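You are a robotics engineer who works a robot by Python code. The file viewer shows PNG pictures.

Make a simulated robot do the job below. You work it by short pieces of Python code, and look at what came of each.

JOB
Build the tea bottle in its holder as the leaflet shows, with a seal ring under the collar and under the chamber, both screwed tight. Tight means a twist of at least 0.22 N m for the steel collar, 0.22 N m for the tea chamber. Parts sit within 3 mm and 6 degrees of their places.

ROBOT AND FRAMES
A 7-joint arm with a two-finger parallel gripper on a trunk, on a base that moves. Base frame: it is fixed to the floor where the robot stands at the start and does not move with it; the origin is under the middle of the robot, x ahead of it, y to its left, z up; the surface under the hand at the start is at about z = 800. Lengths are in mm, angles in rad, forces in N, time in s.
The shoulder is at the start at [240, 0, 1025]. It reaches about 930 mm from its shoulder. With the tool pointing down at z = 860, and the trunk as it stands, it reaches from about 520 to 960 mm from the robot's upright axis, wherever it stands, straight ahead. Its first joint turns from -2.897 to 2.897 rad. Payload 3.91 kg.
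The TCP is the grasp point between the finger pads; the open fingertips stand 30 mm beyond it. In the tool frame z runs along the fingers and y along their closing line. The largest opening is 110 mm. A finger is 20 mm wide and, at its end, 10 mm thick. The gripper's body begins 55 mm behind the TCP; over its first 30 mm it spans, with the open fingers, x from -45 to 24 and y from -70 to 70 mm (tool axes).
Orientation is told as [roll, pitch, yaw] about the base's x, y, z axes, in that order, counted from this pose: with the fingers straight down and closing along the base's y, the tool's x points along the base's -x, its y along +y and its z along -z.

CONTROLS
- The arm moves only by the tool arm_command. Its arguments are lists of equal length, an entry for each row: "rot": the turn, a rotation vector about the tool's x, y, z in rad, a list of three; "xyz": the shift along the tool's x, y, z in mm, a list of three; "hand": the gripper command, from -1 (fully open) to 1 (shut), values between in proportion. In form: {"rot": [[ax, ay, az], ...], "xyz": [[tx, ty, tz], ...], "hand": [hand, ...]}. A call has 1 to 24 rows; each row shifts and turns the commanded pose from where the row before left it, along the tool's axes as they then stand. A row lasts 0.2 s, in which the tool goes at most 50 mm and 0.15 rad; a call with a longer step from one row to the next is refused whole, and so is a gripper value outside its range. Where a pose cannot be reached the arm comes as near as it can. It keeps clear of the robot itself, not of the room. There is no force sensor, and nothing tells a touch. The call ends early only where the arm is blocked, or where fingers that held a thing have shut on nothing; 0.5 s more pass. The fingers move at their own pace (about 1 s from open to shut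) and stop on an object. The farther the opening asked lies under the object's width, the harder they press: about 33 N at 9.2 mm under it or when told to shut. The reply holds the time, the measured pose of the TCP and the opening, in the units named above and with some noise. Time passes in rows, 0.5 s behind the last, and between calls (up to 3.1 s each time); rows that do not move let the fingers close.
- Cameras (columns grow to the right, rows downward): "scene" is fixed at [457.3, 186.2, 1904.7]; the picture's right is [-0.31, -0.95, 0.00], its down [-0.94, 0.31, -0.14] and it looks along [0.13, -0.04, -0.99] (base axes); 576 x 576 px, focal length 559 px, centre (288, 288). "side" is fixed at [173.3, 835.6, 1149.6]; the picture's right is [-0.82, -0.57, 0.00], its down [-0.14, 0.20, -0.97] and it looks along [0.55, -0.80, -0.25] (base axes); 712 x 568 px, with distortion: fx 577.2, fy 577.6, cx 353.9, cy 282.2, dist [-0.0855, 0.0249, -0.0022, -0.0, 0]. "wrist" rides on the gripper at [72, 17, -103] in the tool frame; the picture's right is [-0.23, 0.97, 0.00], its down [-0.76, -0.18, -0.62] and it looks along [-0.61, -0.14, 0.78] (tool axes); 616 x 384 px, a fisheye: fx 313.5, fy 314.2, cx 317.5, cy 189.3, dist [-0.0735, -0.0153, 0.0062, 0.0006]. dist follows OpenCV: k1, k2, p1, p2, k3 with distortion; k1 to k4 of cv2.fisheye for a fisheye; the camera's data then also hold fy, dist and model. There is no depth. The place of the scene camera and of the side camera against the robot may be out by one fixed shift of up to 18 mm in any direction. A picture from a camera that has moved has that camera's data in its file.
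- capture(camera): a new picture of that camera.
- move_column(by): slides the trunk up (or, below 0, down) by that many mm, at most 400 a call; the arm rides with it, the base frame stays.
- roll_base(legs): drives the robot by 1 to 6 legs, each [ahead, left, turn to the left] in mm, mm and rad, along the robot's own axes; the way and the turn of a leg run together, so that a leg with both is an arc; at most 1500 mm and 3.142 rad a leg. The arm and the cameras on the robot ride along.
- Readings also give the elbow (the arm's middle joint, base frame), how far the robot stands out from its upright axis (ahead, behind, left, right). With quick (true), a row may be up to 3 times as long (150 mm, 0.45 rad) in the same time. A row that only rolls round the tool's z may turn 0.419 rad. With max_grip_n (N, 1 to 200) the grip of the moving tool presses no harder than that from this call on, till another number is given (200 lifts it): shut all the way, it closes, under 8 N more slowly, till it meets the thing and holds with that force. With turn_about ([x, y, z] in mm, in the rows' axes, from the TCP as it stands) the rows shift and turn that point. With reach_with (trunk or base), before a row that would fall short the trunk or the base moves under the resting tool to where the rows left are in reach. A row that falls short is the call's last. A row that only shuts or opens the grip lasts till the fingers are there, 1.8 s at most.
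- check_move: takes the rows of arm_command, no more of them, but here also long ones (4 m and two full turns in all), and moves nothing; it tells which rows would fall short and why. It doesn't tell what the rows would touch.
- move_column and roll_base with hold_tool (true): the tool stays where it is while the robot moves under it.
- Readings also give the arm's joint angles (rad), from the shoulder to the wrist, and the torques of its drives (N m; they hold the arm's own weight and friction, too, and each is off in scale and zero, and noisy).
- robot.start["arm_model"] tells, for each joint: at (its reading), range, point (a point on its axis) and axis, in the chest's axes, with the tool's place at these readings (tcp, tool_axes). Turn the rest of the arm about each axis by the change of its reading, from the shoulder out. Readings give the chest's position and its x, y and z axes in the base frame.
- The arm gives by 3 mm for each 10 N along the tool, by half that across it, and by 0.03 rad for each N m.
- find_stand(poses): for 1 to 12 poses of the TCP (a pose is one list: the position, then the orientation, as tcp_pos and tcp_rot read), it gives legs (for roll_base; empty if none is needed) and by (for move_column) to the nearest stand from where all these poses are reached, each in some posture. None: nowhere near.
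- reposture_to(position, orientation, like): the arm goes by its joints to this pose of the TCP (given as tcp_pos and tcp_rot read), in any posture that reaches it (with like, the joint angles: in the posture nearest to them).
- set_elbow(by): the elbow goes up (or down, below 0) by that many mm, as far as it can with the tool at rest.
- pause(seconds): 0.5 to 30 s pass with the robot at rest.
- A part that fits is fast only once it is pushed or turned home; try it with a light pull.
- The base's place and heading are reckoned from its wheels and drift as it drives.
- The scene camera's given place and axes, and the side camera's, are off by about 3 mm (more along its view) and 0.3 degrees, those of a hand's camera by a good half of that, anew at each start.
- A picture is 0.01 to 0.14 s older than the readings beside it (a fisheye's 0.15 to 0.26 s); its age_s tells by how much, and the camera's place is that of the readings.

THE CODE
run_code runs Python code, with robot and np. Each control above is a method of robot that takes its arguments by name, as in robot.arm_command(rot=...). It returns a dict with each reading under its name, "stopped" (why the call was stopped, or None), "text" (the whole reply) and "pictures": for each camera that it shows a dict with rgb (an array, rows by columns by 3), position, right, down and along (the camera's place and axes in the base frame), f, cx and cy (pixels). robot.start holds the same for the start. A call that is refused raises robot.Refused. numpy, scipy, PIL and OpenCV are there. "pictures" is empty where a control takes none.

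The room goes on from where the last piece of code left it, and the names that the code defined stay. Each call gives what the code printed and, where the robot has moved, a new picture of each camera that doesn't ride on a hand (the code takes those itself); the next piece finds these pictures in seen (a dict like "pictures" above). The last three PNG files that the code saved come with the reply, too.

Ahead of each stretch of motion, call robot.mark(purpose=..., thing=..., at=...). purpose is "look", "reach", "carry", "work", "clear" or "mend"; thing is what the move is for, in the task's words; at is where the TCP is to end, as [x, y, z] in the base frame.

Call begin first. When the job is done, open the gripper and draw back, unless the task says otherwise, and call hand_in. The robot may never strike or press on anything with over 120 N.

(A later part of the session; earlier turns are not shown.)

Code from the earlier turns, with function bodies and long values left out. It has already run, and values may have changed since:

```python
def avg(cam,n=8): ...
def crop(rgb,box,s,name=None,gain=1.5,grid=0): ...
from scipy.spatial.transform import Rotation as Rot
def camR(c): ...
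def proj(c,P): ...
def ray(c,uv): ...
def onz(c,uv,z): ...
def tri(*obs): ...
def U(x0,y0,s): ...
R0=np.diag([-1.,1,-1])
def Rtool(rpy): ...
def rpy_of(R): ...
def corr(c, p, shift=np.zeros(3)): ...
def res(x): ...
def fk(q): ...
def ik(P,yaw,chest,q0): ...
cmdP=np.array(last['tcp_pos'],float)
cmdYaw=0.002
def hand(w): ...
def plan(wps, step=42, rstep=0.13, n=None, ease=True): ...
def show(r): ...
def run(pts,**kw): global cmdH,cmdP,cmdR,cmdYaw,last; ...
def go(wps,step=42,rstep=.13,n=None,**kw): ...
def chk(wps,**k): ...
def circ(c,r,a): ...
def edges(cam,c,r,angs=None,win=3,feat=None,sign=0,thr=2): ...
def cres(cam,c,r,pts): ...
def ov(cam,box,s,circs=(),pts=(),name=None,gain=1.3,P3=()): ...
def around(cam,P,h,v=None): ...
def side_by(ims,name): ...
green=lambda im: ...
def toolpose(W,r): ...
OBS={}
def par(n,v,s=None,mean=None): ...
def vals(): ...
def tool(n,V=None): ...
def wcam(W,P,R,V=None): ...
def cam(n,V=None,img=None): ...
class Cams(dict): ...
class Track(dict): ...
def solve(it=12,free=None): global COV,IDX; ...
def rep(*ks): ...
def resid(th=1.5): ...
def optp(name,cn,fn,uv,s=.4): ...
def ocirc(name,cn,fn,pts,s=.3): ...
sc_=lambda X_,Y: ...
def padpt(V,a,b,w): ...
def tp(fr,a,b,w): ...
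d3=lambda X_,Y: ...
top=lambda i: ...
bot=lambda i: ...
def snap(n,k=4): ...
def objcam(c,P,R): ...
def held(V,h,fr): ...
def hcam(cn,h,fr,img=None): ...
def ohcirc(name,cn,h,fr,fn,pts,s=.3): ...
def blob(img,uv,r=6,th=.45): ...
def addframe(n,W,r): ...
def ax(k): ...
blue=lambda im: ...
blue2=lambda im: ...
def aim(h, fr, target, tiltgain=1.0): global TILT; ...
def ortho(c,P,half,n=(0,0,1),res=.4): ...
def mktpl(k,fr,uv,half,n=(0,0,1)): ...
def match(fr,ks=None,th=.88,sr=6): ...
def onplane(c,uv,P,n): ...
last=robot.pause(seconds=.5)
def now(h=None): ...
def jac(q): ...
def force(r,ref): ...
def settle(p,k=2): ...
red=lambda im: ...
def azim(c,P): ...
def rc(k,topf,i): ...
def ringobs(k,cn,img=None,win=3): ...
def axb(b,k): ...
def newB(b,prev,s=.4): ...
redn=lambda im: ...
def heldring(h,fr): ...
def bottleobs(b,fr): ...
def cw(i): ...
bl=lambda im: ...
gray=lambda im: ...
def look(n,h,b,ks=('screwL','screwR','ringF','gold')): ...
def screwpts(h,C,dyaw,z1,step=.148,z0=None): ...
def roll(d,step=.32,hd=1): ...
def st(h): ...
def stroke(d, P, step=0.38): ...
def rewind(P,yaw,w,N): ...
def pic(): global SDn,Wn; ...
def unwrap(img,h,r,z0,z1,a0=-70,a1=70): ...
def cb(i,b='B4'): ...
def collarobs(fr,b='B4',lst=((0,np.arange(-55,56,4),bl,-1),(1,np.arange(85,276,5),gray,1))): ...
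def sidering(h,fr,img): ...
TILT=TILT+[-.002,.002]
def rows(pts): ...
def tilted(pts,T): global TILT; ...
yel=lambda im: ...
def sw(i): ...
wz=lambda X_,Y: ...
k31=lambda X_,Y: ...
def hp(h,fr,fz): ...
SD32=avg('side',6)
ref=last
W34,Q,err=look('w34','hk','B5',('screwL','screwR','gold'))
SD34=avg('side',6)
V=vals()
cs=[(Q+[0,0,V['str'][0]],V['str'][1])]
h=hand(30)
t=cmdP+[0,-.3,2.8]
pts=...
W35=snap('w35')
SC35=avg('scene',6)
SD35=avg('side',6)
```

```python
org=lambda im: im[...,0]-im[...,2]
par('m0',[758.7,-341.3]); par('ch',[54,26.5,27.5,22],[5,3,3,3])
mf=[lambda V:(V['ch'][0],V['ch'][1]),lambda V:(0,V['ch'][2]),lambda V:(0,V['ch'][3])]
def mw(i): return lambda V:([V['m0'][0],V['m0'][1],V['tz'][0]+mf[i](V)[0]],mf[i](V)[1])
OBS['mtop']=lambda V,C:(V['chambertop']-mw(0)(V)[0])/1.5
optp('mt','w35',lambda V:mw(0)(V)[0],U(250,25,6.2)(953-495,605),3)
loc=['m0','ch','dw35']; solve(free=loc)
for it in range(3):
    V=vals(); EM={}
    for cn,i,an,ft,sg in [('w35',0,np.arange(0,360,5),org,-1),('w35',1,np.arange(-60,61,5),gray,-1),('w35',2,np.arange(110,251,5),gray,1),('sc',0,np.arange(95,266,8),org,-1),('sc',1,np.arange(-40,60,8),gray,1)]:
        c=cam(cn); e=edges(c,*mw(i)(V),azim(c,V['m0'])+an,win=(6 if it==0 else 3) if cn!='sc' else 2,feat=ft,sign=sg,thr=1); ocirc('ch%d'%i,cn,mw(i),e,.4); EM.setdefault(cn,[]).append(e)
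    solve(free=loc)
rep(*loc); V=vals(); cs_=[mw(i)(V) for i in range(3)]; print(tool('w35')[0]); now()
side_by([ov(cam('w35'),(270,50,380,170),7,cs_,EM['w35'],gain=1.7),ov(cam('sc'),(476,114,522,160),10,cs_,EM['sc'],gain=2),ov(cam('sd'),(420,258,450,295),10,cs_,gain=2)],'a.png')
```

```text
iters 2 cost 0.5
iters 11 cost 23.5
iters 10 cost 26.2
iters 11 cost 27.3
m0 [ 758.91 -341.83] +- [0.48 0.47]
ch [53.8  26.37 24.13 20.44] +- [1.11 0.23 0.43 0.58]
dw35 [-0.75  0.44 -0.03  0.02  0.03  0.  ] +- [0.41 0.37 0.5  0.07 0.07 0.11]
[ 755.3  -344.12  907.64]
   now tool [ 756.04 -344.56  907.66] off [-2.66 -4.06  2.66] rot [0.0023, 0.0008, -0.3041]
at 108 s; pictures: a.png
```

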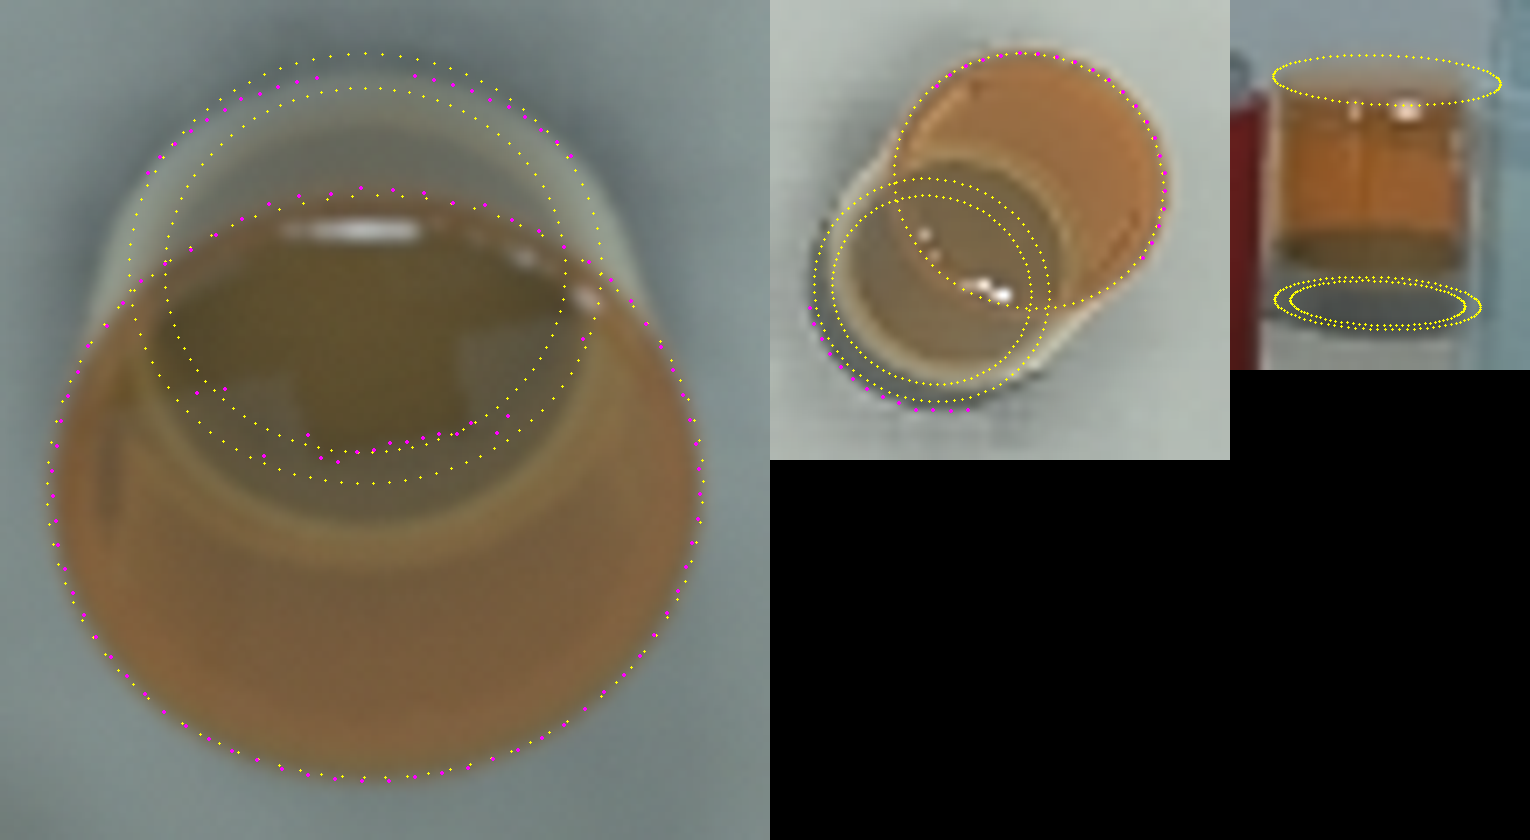

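```python
for k in [k for k in OBS if k.startswith(('ch1@','ch2@'))]: OBS.pop(k)
par('ch',[54,26.4,27.3,22,13],[5,3,3,3,3])
mf=[lambda V:(V['ch'][0],V['ch'][1]),lambda V:(V['ch'][4],V['ch'][2]),lambda V:(V['ch'][4],V['ch'][3]),lambda V:(0,V['ch'][2])]
for it in range(3):
    V=vals(); EM={}
    for cn,i,an,ft,sg in [('w35',0,np.arange(70,291,5),org,-1),('w35',1,np.arange(-70,71,5),gray,-1),('w35',2,np.arange(110,251,5),gray,1),('sc',0,np.arange(95,266,8),org,-1),('sc',3,np.arange(-40,60,8),gray,1),('sc',2,np.arange(0,360,10),gray,1)]:
        c=cam(cn); e=edges(c,*mw(i)(V),azim(c,V['m0'])+an,win=(5 if it==0 else 3) if cn!='sc' else 1.5,feat=ft,sign=sg,thr=1); ocirc('ch%d'%i,cn,mw(i),e,.4); EM.setdefault(cn,[]).append(e)
    solve(free=loc)
rep(*loc); V=vals(); cs_=[mw(i)(V) for i in range(4)]
side_by([ov(cam('w35'),(270,45,380,170),6,cs_,EM['w35'],gain=1.7),ov(cam('sc'),(476,114,522,160),10,cs_,EM['sc'],gain=2),ov(cam('sd'),(420,258,450,295),10,cs_,gain=2)],'a.png')
assert np.linalg.norm(V['m0']-[758.8,-341.5])<2.5
robot.mark(purpose='reach',thing='tea chamber',at=[759,-341,850])
t=np.array([*V['m0'],849])+[1,1.8,0]
run([(t[0],t[1],884,-.3,hand(78)),(t[0],t[1],859,-.3,hand(72)),(*t,-.3,hand(70)),(*t,-.3,1)],max_grip_n=200)
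W36=snap('w36'); assert 48<last['grip_width']<57
robot.mark(purpose='carry',thing='tea chamber',at=[609,-130,1003])
pts=settle(plan([(t[0],t[1],900,-.3,1),(715,-285,1000,-.1,1),(645,-185,1048,.28,1),(609,-129.5,1040,.45,1)]))
c=robot.check_move(**rows(pts)[0]); print(c['text']); assert 'every row' in c['text']
run(pts); W37=snap('w37'); SD37=avg('side',8); SC37=avg('scene',4); match('w37',['screwL','screwR','gold']); print(last['text'])
side_by([crop(W36['rgb'],(230,20,410,240),3.2),crop(W37['rgb'],(230,20,410,240),3.2),crop(SD37['rgb'],(435,195,487,290),7.4,gain=2)],'b.png')
```

```text
iters 3 cost 6.3
iters 1 cost 6.1
iters 1 cost 6.2
m0 [ 759.15 -342.31] +- [0.38 0.4 ]
ch [54.08 26.01 26.11 21.67 13.72] +- [1.01 0.25 0.29 0.26 1.05]
dw35 [-0.71  0.09 -0.12  0.01  0.02  0.  ] +- [0.37 0.31 0.49 0.07 0.07 0.11]
t 110.4 tcp [759.0, -343.3, 852.9] rot [0.005, -0.001, -0.303] cmd [ 760.15 -340.51  849.  ] -0.3 w 53.3 stopped None 
   q [1.421, 1.475, -1.635, 1.48, -1.656, 1.496, -2.77] tau [0.94, 18.58, 10.57, -0.07, -0.06, 0.16, 0.1] elbow [399.3, -333.7, 1085.2] chest [209.6, 15.1, 1124.0]
w36 tool [ 758.34 -343.21  852.89] [0.0055, 0.0007, -0.3028] off [-1.81 -2.7   3.89]
every row is in reach
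t 112.9 tcp [608.5, -129.5, 1037.6] rot [-0.003, 0.002, 0.443] cmd [ 609.  -129.5 1040. ] 0.45 w 53.3 stopped None 
   q [1.614, 1.653, -1.244, 2.327, -1.286, 1.751, -2.833] tau [0.66, 12.56, 9.72, -2.97, -0.05, 0.02, 0.08] elbow [328.7, -345.5, 1167.6] chest [208.7, 14.9, 1128.1]
w37 tool [ 607.78 -129.38 1037.61] [-0.0033, 0.0019, 0.4428] off [-1.22  0.12 -2.39]
   screwL 0.98 [-0.5   0.15  0.  ]
   screwR 0.99 [-0.24  0.28  0.  ]
   gold 0.99 [-0.32  0.57  0.  ]
time: 112.9
tcp_pos: [608.5, -129.5, 1037.6]
tcp_rot: [-0.003, 0.002, 0.443]
grip_width: 53.3
joint angles: [1.614, 1.653, -1.244, 2.327, -1.286, 1.751, -2.833]
joint torques: [0.66, 12.56, 9.72, -2.97, -0.05, 0.02, 0.08]
elbow: [328.7, -345.5, 1167.6]
joints allow a turn about the tool's z of: [2.094, -0.175]
trunk travel left (down, up): [-640.0, 43.0]
robot x, y, heading: [70.0, 12.7, -0.005]
stands out: [590.0, 340.0, 340.0, 429.0]
chest position: [208.7, 14.9, 1128.1]
chest axes: [[1.0, 0.0003, 0.0], [-0.0003, 1.0, 0.0], [0.0, 0.0, 1.0]]
at 113 s; pictures: scene, side, a.png, b.png
```

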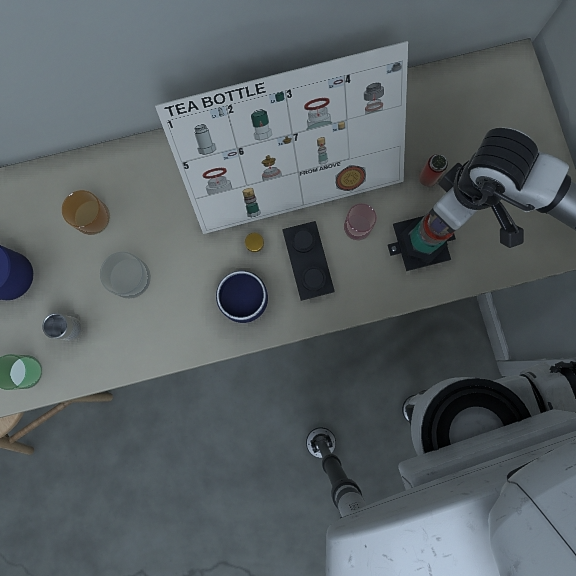

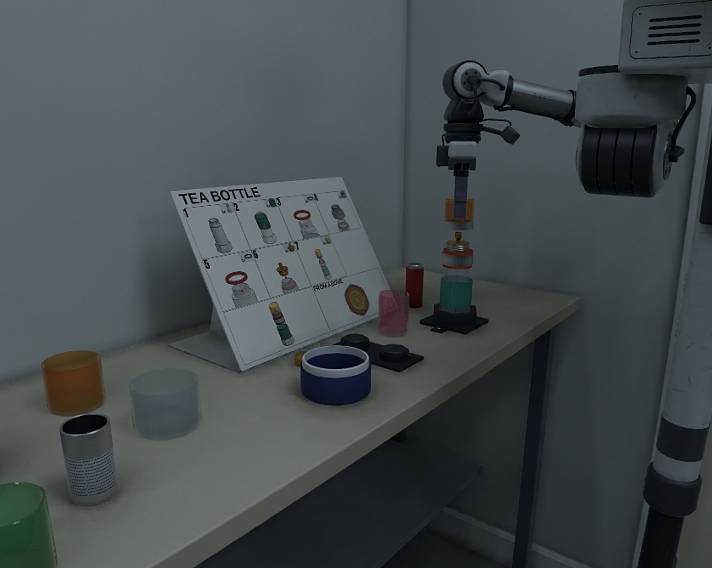

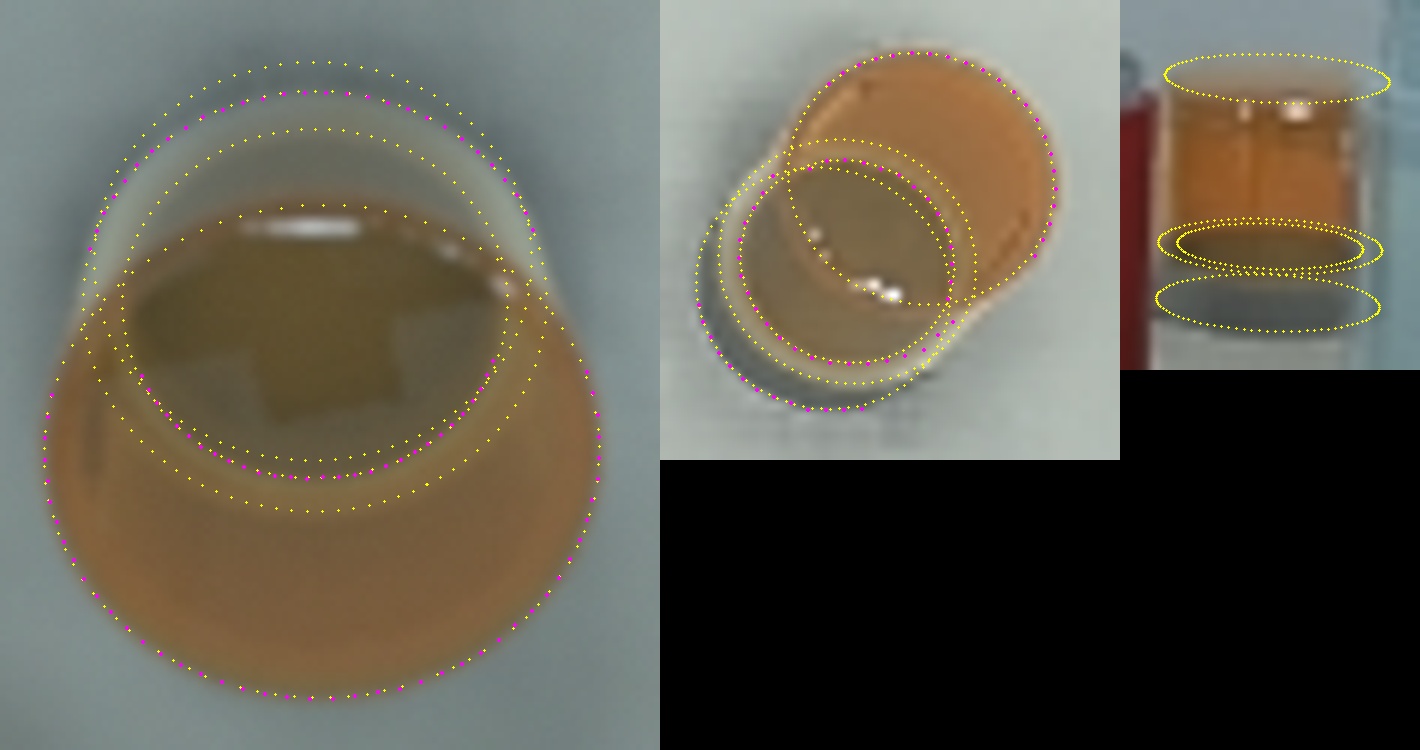

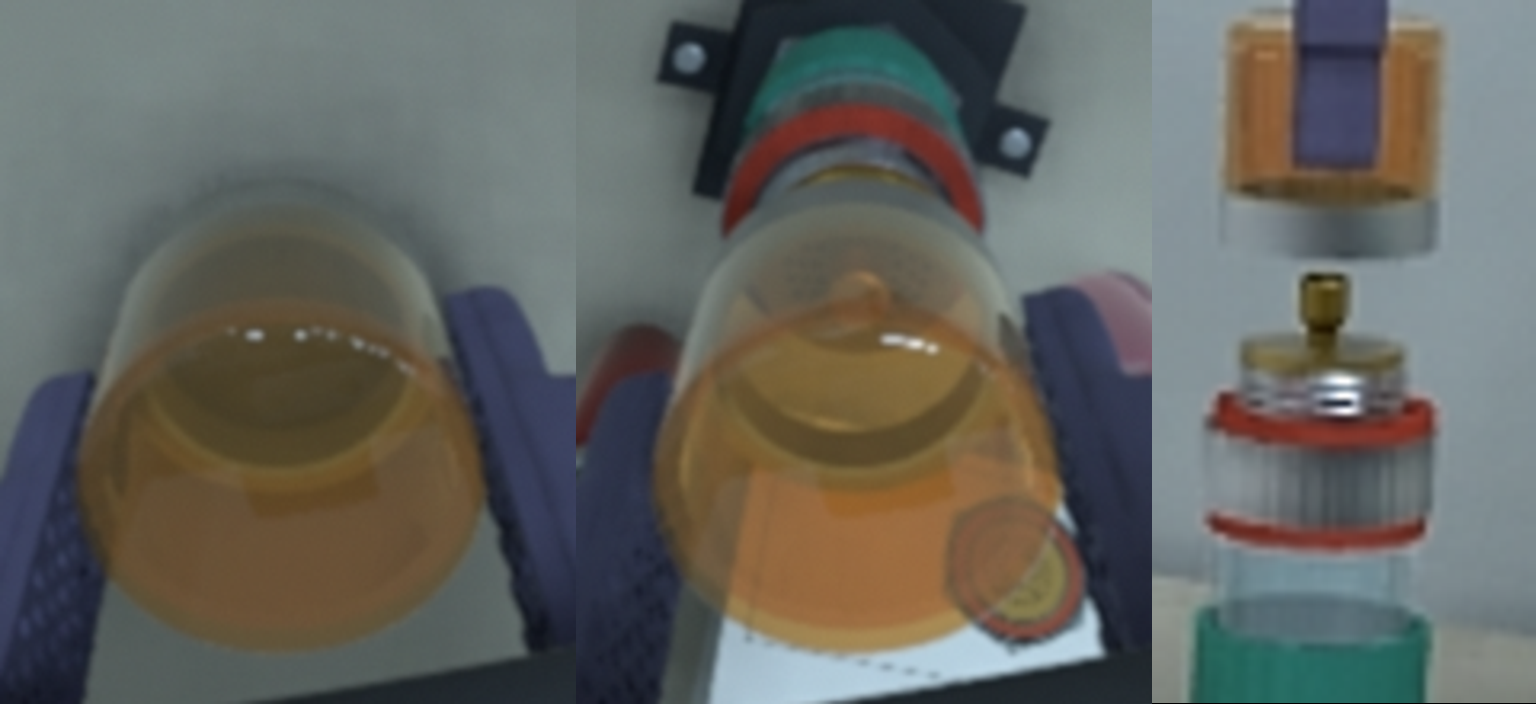

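```python
V=vals(); P,R=tool('w36'); rv=Rot.from_matrix(R.T@Rot.from_euler('z',-.3).as_matrix()@R0.T).as_rotvec()
par('hm',[*(R.T@(np.array([*V['m0'],800])-P)),0,rv[1]],[4,2,1,.003,.006]); OBS['hmz']=lambda V,C:(held(V,'hm','w36')[0][2]-V['tz'][0])/.4
OBS['hmy']=lambda V,C:V['hm'][1]/.2; OBS['hmy'].rob=5
OBS['hmx']=lambda V,C:((held(V,'hm','w36')[0][:2]-V['m0'])@[np.cos(-.3),np.sin(-.3)])/.4
mf.append(lambda V:(0,V['ch'][3])); mf.append(lambda V:(30,26.7))
loc=['hm','dw36','dw37','m0','ch','dw35']; solve(free=loc)
for it in range(3):
    V=vals(); E=[]
    for img,i,an,ft,sg in [(W36,0,np.arange(115,246,4),org,-1),(W37,2,np.arange(125,236,4),gray,1),(W37,4,np.arange(130,231,4),gray,-1),(W36,1,np.arange(-50,51,5),gray,-1)]:
        c=hcam('w37','hm','w37',img); z,r=mf[i](V); e=edges(c,[0,0,z],r,azim(c,[0,0])+an,win=4,feat=ft,sign=sg,thr=1); ohcirc('hm%d'%i,'w37','hm','w37',mf[i],e,.45); E.append(e)
    c=hcam('sd','hm','w37',SD37); es=edges(c,[0,0,30],26.7,azim(c,[0,0])+np.r_[-90,-89,-88,88,89,90],win=2,feat=org,sign=-1); ohcirc('hm5','sd','hm','w37',mf[5],es,.5)
    solve(free=loc)
rep(*loc); V=vals(); Q,Rh=held(V,'hm','w37'); print('chamber',Q,Rh[:2,2]*100,'err',V['B5']-Q[:2])
cs=[cb(0,'B5')(V),([*V['B5'],958],20.3)]+[(Q+Rh[:,2]*f(V)[0],f(V)[1]) for f in mf[:5]]
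side_by([ov(cam('w37'),(245,45,390,230),5,cs,E,gain=1.6),ov(cam('sd',img=SD37),(435,195,485,265),13,cs,[es],gain=2)],'a.png')
print(robot.check_move(rot=[[0,0,0]]+[[0,0,.4]]*14,xyz=[[0,0,36]]+[[0,0,0]]*14,hand=[1]*15)['text'])
```

```text
iters 1 cost 6.6
iters 4 cost 14.5
iters 3 cost 14.4
iters 4 cost 14.7
hm [-0.53 -0.12 52.02  0.   -0.  ] +- [0.27 0.11 0.35 0.   0.  ]
dw36 [ 0.32 -0.1  -0.58 -0.   -0.01 -0.  ] +- [0.41 0.54 0.43 0.07 0.07 0.11]
dw37 [ 0.28 -0.11  0.27 -0.03  0.   -0.02] +- [0.3  0.31 0.37 0.06 0.06 0.07]
m0 [ 759.53 -342.87] +- [0.3  0.29]
ch [52.79 26.19 26.61 21.9  11.76] +- [0.5  0.21 0.19 0.21 0.31]
dw35 [-1.15 -0.    0.15  0.01  0.03  0.  ] +- [0.33 0.3  0.44 0.07 0.07 0.11]
chamber [ 608.57 -129.6   985.86] [-0.2   0.43] err [ 0.36 -0.9 ]
every row is in reach
at 113 s; pictures: scene, side, a.png
```

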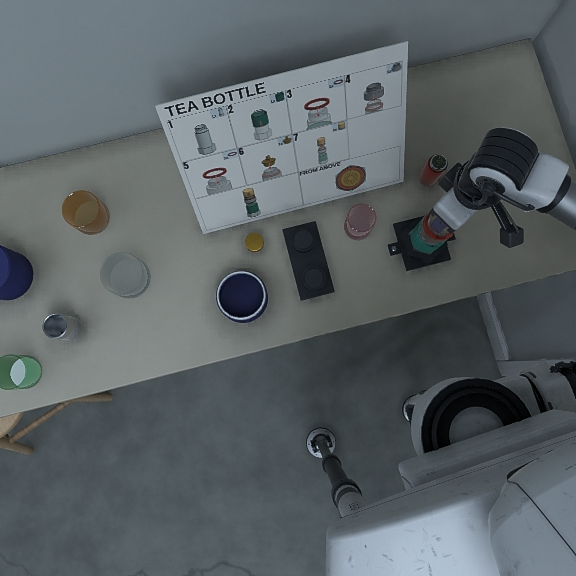

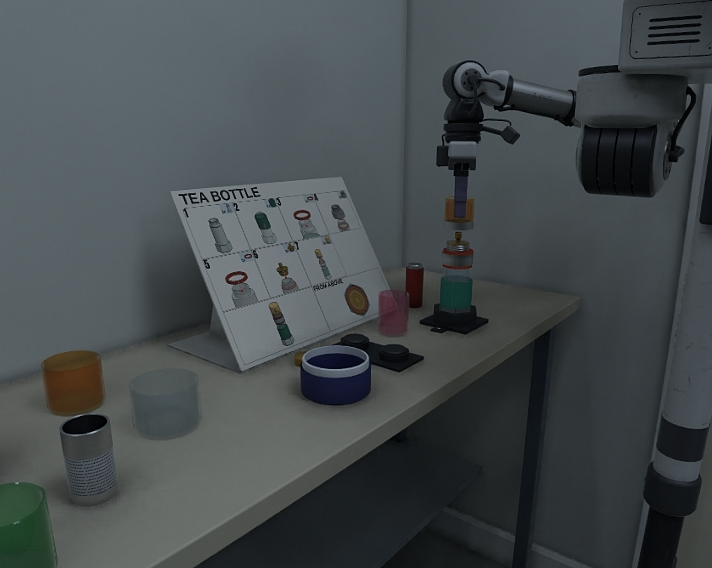

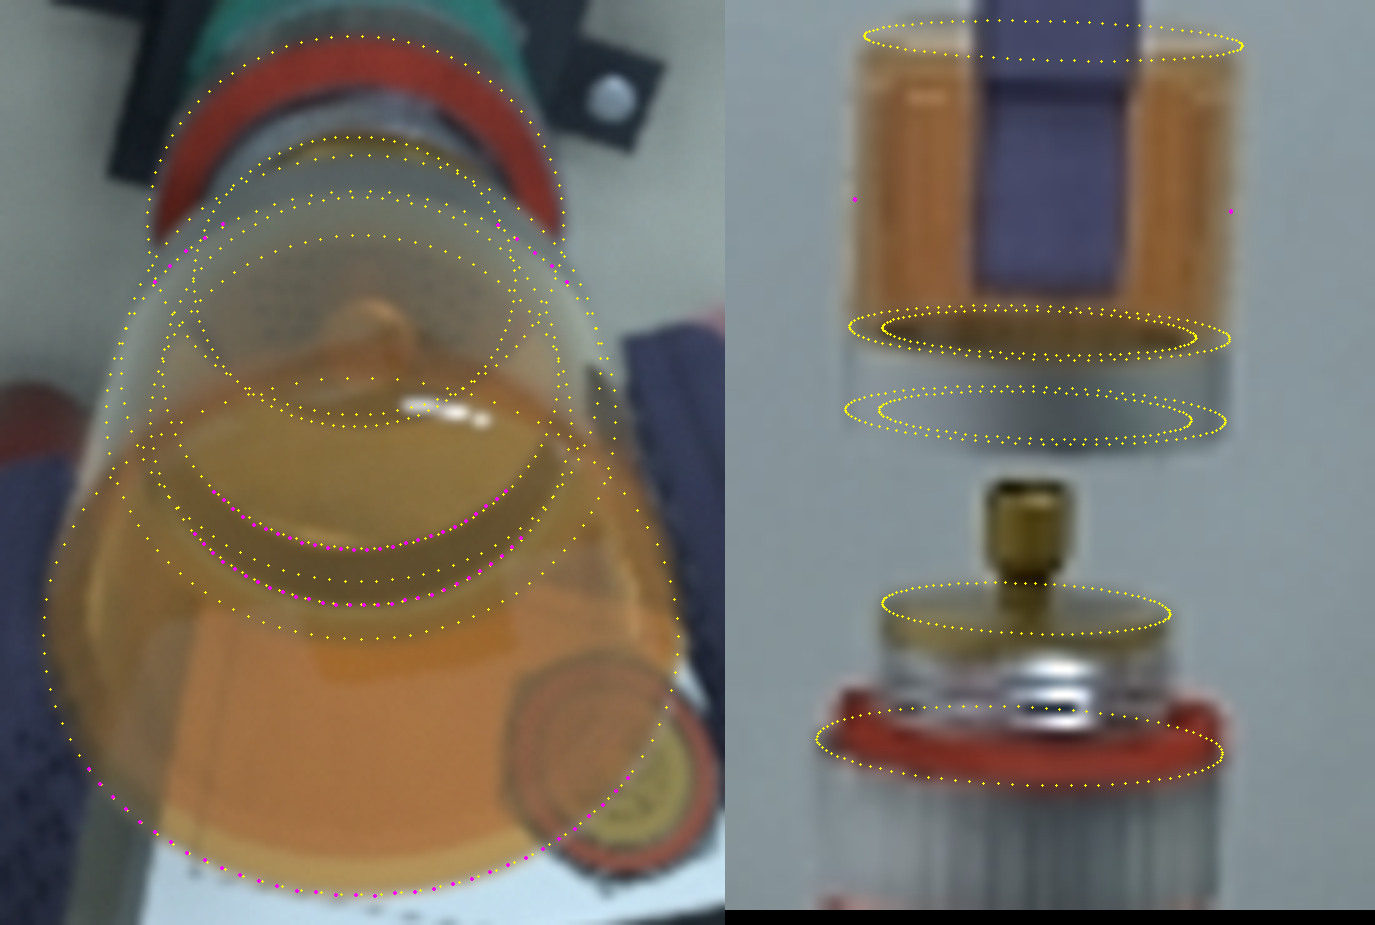

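```python
t=np.array([609.2,-129.6,1013]); TILT=TILT+[.002,.001]
run([(t[0],t[1],z,.45,1) for z in (1031,1021,1015,1013,1013)])
W38,Q,err=look('w38','hm','B5',('screwL','screwR','gold'))
if np.linalg.norm(err)<1.8:
    ref=last; t=cmdP+[*(err*.7),0]; dz=Q[2]-951.5
    run([(t[0],t[1],t[2]-d,.45,1) for d in (1,dz*.4,dz*.75,dz,dz)])
    W39,Q,err=look('w39','hm','B5',('screwL','screwR','gold')); print(force(last,ref))
def pic():
    global SDn,Wn
    SDn=avg('side',6); Wn=avg('wrist',3)
    side_by([crop(Wn['rgb'],(200,20,440,245),3.4),crop(SDn['rgb'],(433,212,483,277),12,gain=2)],'a.png')
pic(); print([l for l in last['text'].split('\n') if 'allow' in l])
```

```text
t 114.0 tcp [608.5, -129.5, 1012.1] rot [-0.003, 0.001, 0.443] cmd [ 609.2 -129.6 1013. ] 0.45 w 53.3 stopped None 
   q [1.62, 1.621, -1.307, 2.346, -1.351, 1.723, -2.834] tau [0.77, 13.11, 10.28, -2.39, -0.03, 0.06, 0.06] elbow [325.6, -347.9, 1155.0] chest [208.8, 14.9, 1128.1]
w38 tool [ 608.51 -129.51 1012.15] [-0.0028, 0.0017, 0.4435] off [-0.69  0.09 -0.85]
   screwL 0.98 [-0.33 -0.9  -0.  ]
   screwR 0.99 [-0.22 -0.4  -0.  ]
   gold 0.9 [-1.71 -1.64 -0.  ]
iters 2 cost 1.6
   part [ 609.19 -129.16  960.61] lean% [-0.24  0.21] err [-0.26 -1.34]
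t 115.1 tcp [608.2, -130.6, 1006.0] rot [0.005, -0.001, 0.441] cmd [ 609.02 -130.54 1003.89] 0.45 w 53.3 stopped None 
   q [1.627, 1.609, -1.325, 2.347, -1.365, 1.717, -2.843] tau [0.77, 13.35, 8.4, -2.0, -0.43, 0.49, 0.12] elbow [322.1, -344.1, 1149.8] chest [208.5, 15.0, 1128.3]
w39 tool [ 608.   -131.13 1006.45] [0.0038, -0.0009, 0.4428] off [-1.02 -0.6   2.56]
   screwL 0.98 [0.13 0.13 0.  ]
   screwR 0.99 [ 0.1  -0.28  0.  ]
   gold no 0.67
iters 1 cost 0.6
   part [ 608.44 -130.74  954.22] lean% [-0.15 -0.39] err [0.48 0.25]
[-0.27 -2.14 -5.77]
["joints allow a turn about the tool's z of: [2.967, -0.175]"]
at 115 s; pictures: scene, side, a.png
```

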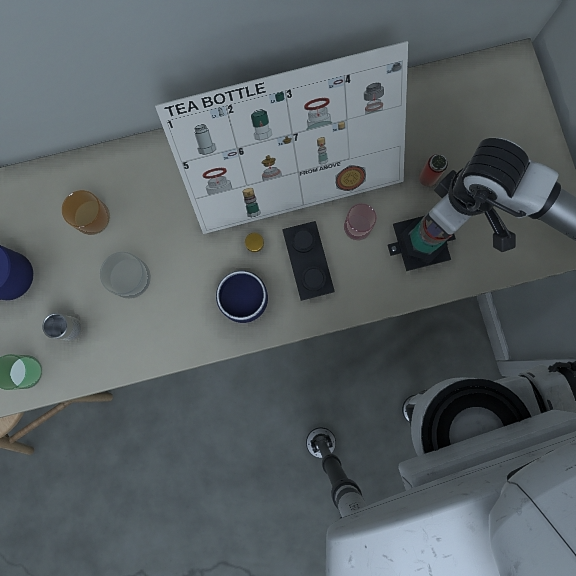

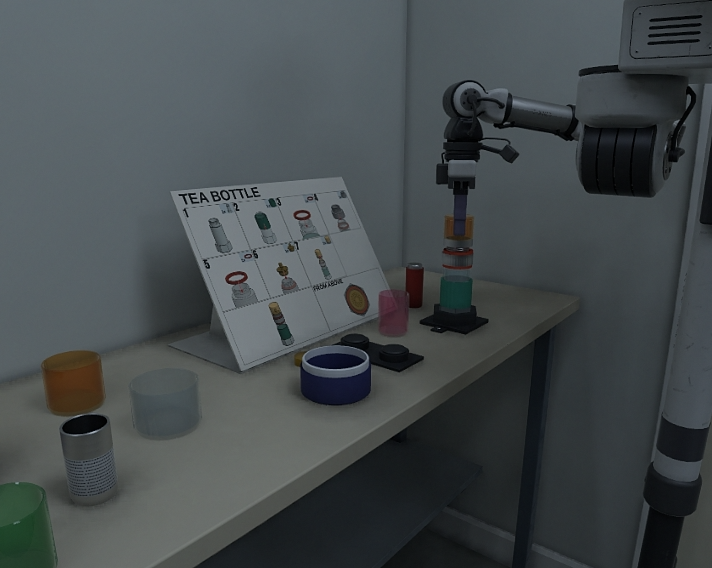

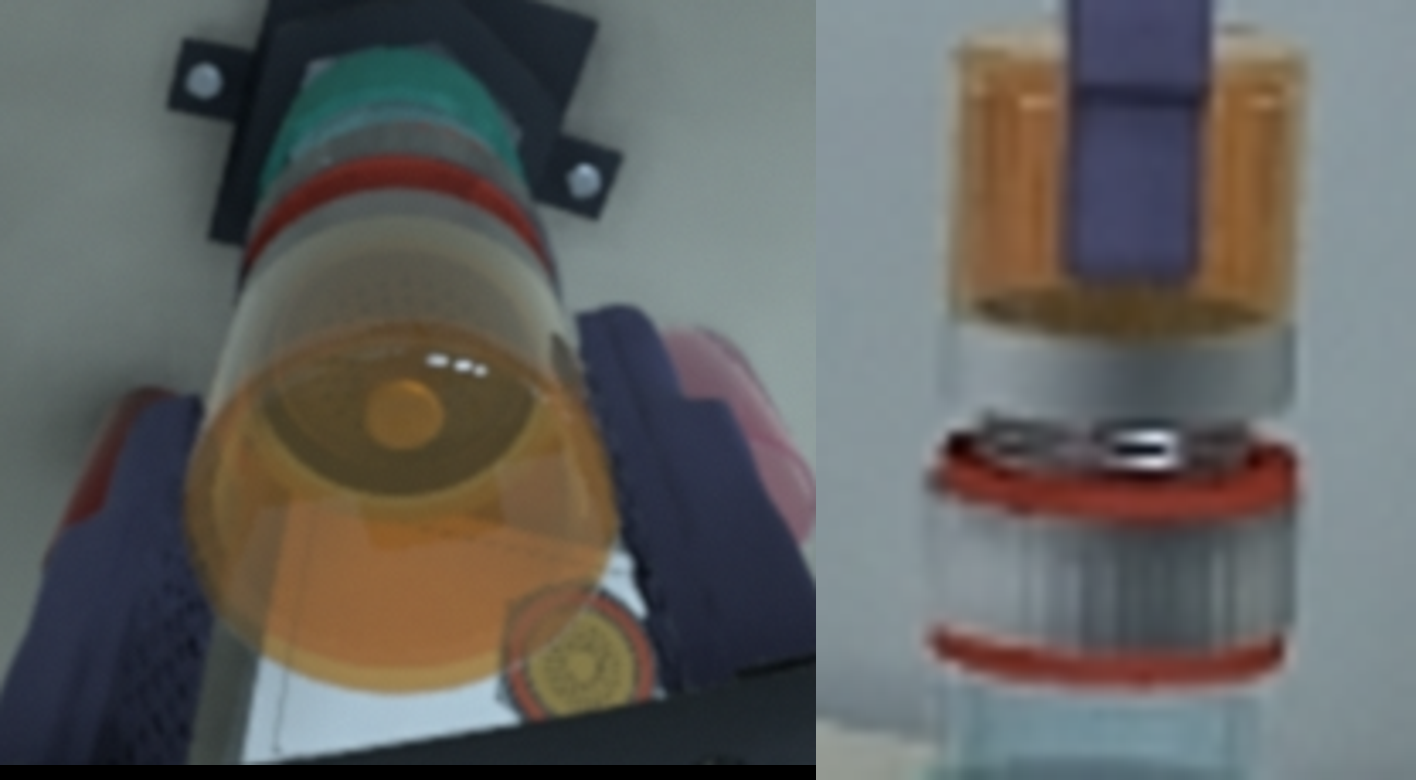

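```python
robot.mark(purpose='work',thing='tea chamber',at=[609,-130,996])
run(stroke(2.6,[609.1,-130.4,1002.3],.25)); Q=st('hm')
p=stroke(3.05,[609.1,-130.4,1001.5],.36); c=robot.check_move(**rows(p)[0]); print(c['text'])
if 'every row' in c['text'] and last['joint torques'][6]<.25: run(p); Q=st('hm')
pic()
```

```text
t 117.7 tcp [608.6, -131.6, 1004.7] rot [0.004, 0.005, -2.154] cmd [ 609.1 -130.4 1002.3] -2.15 w 53.1 stopped None 
   q [1.689, 1.892, -1.426, 2.353, -1.244, 1.436, -0.321] tau [1.48, 12.19, 7.73, -3.09, -0.12, 0.94, 0.14] elbow [305.3, -326.9, 1244.4] chest [209.1, 14.9, 1126.4]
   now tool [ 608.83 -130.91 1004.56] off [-0.27 -0.51  2.26] rot [0.0044, 0.0068, -2.1532] part [ 608.83 -131.12  952.54] lean% [-0.54 -0.2 ]
   F [-2.16 -3.23 -5.57] tau7 0.14 lag -0.004 ["joints allow a turn about the tool's z of: [0.349, -2.793]"]
every row is in reach
t 120.1 tcp [608.9, -131.3, 1003.0] rot [0.001, -0.002, 1.079] cmd [ 609.1 -130.4 1001.5] -5.2 w 53.1 stopped None 
   q [1.689, 1.93, -1.445, 2.347, -1.223, 1.407, 2.714] tau [1.01, 12.27, 9.61, -3.67, 0.1, 0.3, 0.05] elbow [304.9, -323.5, 1258.3] chest [209.4, 15.7, 1124.7]
   now tool [ 608.58 -132.16 1002.77] off [-0.52 -1.76  1.27] rot [0.0016, -0.0017, 1.0803] part [ 608.9  -131.63  950.75] lean% [-0.13 -0.37]
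   F [-0.51 -0.92 -0.53] tau7 0.05 lag -0.0042 ["joints allow a turn about the tool's z of: [0.175, -5.76]"]
at 120 s; pictures: scene, side, a.png
```

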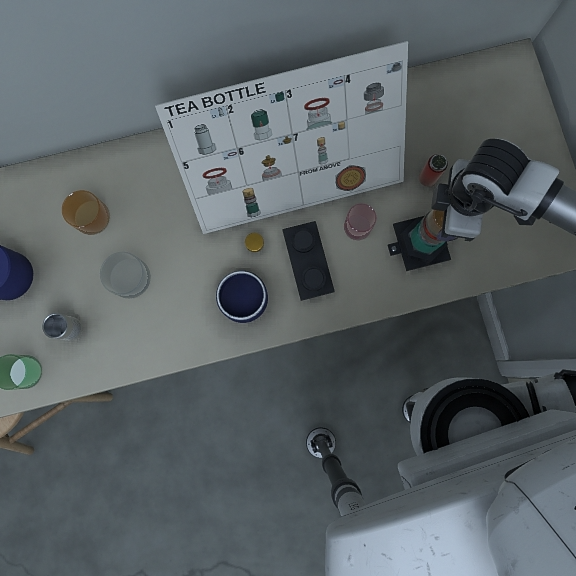

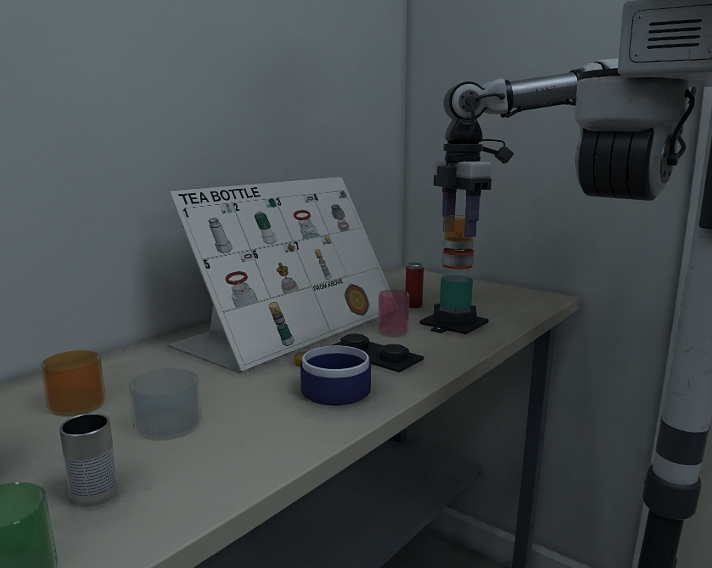

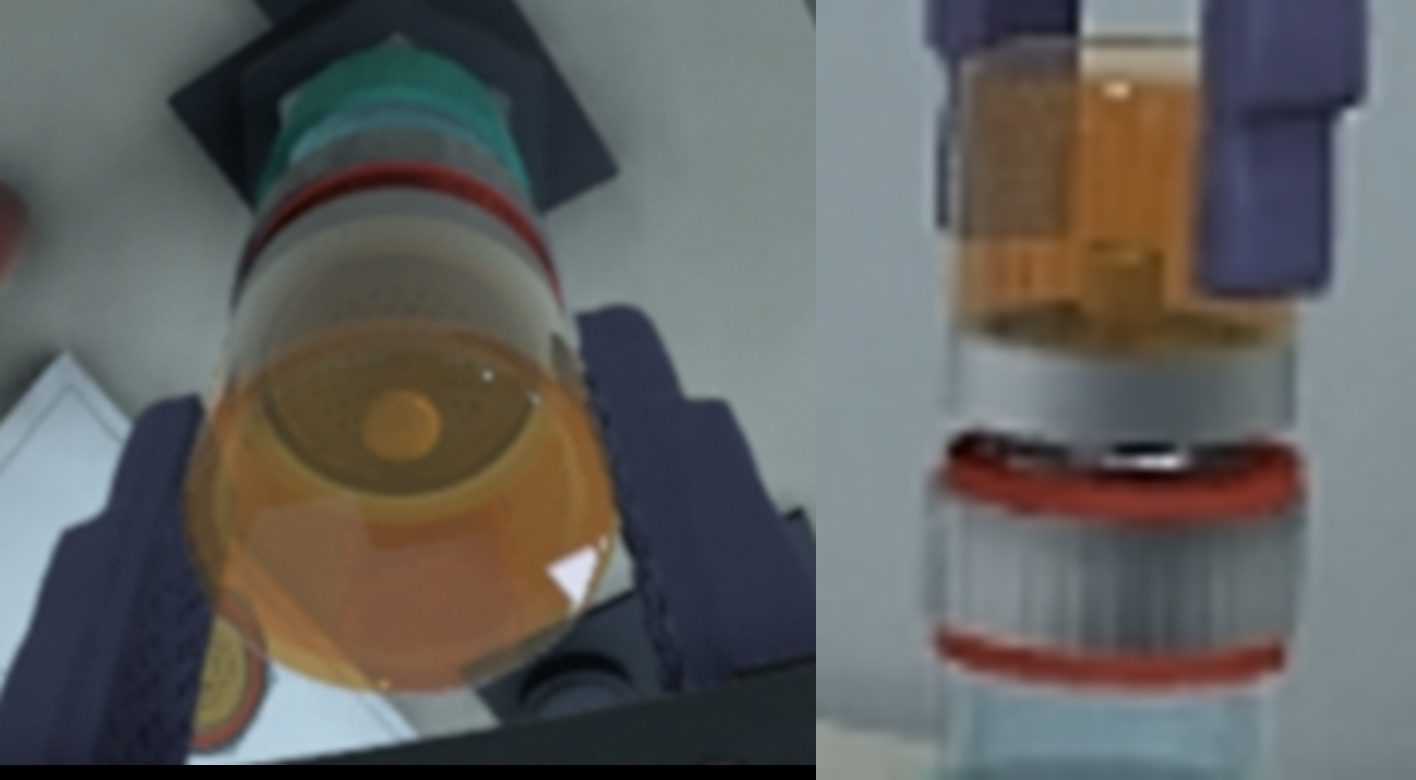

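```python
rewind([609.2,-130,1001.8],.42,69,20); Q=st('hm'); ref=last
p=stroke(5.62,cmdP+[0,0,-3.4]); c=robot.check_move(**rows(p)[0]); print(c['text'])
if 'every row' in c['text']: run(p); Q=st('hm')
pic()
```

```text
t 125.4 tcp [608.6, -130.9, 1002.8] rot [0.002, -0.003, 0.42] cmd [ 609.2 -130.  1001.8] 0.42 w 53.6 stopped None 
   q [1.627, 1.604, -1.316, 2.349, -1.365, 1.724, -2.817] tau [0.75, 13.04, 9.82, -2.03, 0.05, 0.12, 0.08] elbow [324.8, -345.6, 1145.0] chest [209.9, 14.6, 1123.8]
   now tool [ 608.11 -130.82 1003.07] off [-1.09 -0.82  1.27] rot [0.0022, -0.0024, 0.4204] part [ 608.71 -130.56  951.06] lean% [-0.36 -0.3 ]
   F [-0.53  0.19 -1.28] tau7 0.08 lag 0.0 ["joints allow a turn about the tool's z of: [3.142, -0.175]"]
every row is in reach
t 129.2 tcp [607.7, -131.8, 1000.2] rot [-0.003, -0.001, 1.08] cmd [ 609.2 -130.   998.4] -5.2 w 53.6 stopped None 
   q [1.689, 1.939, -1.457, 2.353, -1.23, 1.389, 2.717] tau [0.61, 12.2, 8.49, -2.58, 0.19, 0.06, 0.09] elbow [305.6, -321.8, 1258.6] chest [208.9, 13.7, 1124.8]
   now tool [ 607.9  -131.07  999.74] off [-1.3  -1.07  1.34] rot [-0.0013, -0.0001, 1.0792] part [ 608.31 -130.69  947.72] lean% [-0.31 -0.09]
   F [ 0.4   0.1  -3.74] tau7 0.09 lag -0.0032 ["joints allow a turn about the tool's z of: [0.175, -5.76]"]
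at 129 s; pictures: scene, side, a.png
```

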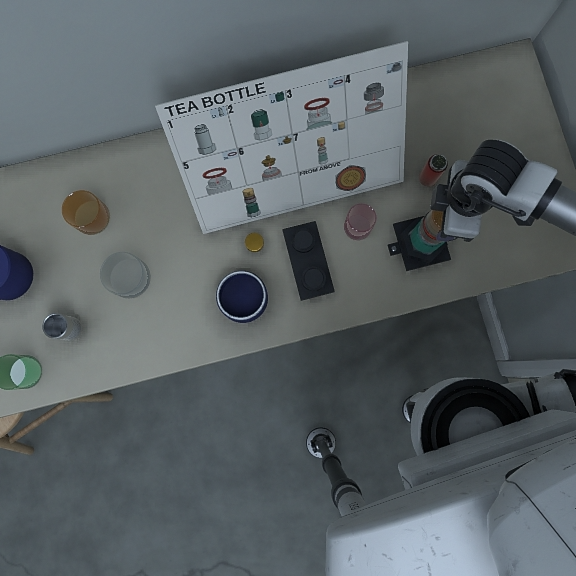

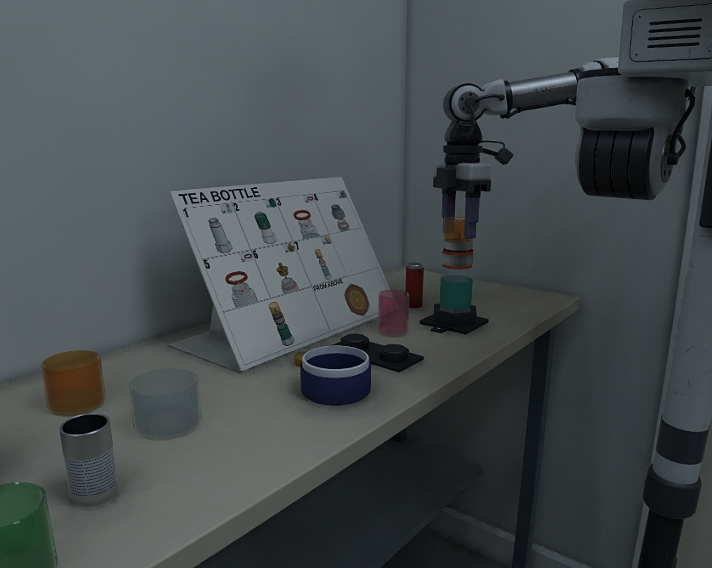

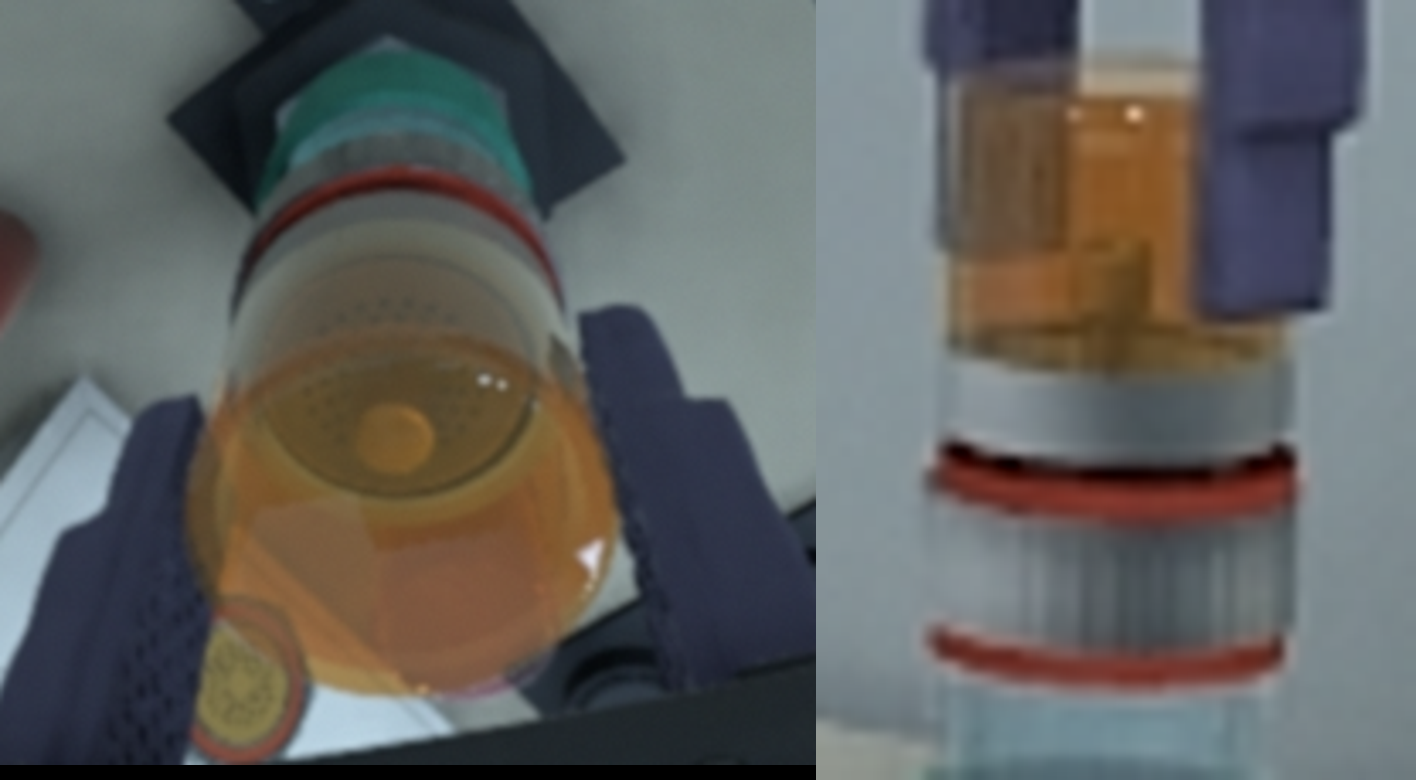

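```python
rewind([609.4,-129.9,998.6],.42,69,20); Q=st('hm'); ref=last
run(stroke(4.6,cmdP+[0,0,-3.2])); Q=st('hm')
while last['joint torques'][6]<.2 and cmdYaw>-4.8:
    run(roll(.5,.25)); Q=st('hm')
pic()
```

```text
t 134.3 tcp [608.5, -130.4, 998.0] rot [0.004, -0.004, 0.417] cmd [ 609.4 -129.9  998.6] 0.42 w 53.2 stopped None 
   q [1.618, 1.566, -1.316, 2.353, -1.391, 1.751, -2.808] tau [0.64, 12.62, 9.77, -1.96, 0.11, 0.12, 0.05] elbow [324.8, -345.1, 1134.3] chest [209.2, 14.9, 1127.3]
   now tool [ 608.8 -130.9  999. ] off [-0.6 -1.   0.4] rot [0.0036, -0.003, 0.4179] part [ 609.41 -130.56  946.98] lean% [-0.37 -0.45]
   F [-0.13  0.29 -0.34] tau7 0.05 lag -0.003 ["joints allow a turn about the tool's z of: [3.665, -0.175]"]
t 137.4 tcp [609.1, -130.6, 998.4] rot [-0.002, -0.001, 2.1] cmd [ 609.4 -129.9  995.4] -4.18 w 53.2 stopped None 
   q [1.679, 1.878, -1.443, 2.354, -1.264, 1.44, 1.716] tau [1.01, 11.33, 7.99, -2.27, 0.68, 0.26, 0.13] elbow [305.9, -329.0, 1239.2] chest [209.1, 15.4, 1124.3]
   now tool [ 608.96 -131.09  997.43] off [-0.44 -1.19  2.03] rot [-0.0008, 0.0001, 2.1007] part [ 608.83 -130.56  945.41] lean% [-0.04 -0.27]
   F [-1.58  0.63 -4.09] tau7 0.13 lag -0.0032 ["joints allow a turn about the tool's z of: [0.698, -4.712]"]
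t 138.3 tcp [609.1, -130.4, 998.2] rot [0.001, -0.003, 1.601] cmd [ 609.4 -129.9  995.4] -4.68 w 53.2 stopped None 
   q [1.679, 1.874, -1.44, 2.353, -1.262, 1.445, 2.217] tau [1.52, 11.32, 7.85, -2.45, 0.12, 0.43, 0.07] elbow [307.4, -326.9, 1236.4] chest [209.7, 13.6, 1123.7]
   now tool [ 609.25 -131.43  997.94] off [-0.15 -1.53  2.54] rot [0.0001, -0.0014, 1.6018] part [ 609.34 -130.82  945.92] lean% [-0.07 -0.36]
   F [-0.75 -1.58 -5.18] tau7 0.07 lag -0.0022 ["joints allow a turn about the tool's z of: [0.698, -5.236]"]
t 139.1 tcp [609.1, -130.4, 997.9] rot [-0.002, -0.006, 1.097] cmd [ 609.4 -129.9  995.4] -5.18 w 53.2 stopped None 
   q [1.689, 1.948, -1.47, 2.353, -1.227, 1.374, 2.691] tau [0.45, 11.95, 7.62, -2.84, 0.25, 0.46, 0.14] elbow [305.3, -321.4, 1260.5] chest [209.6, 13.8, 1123.8]
   now tool [ 608.42 -130.95  997.52] off [-0.98 -1.05  2.12] rot [-0.0007, -0.005, 1.0987] part [ 608.92 -130.31  945.5 ] lean% [-0.47 -0.56]
   F [-0.71 -1.04 -4.77] tau7 0.14 lag -0.0062 ["joints allow a turn about the tool's z of: [0.175, -5.76]"]
at 139 s; pictures: scene, side, a.png
```

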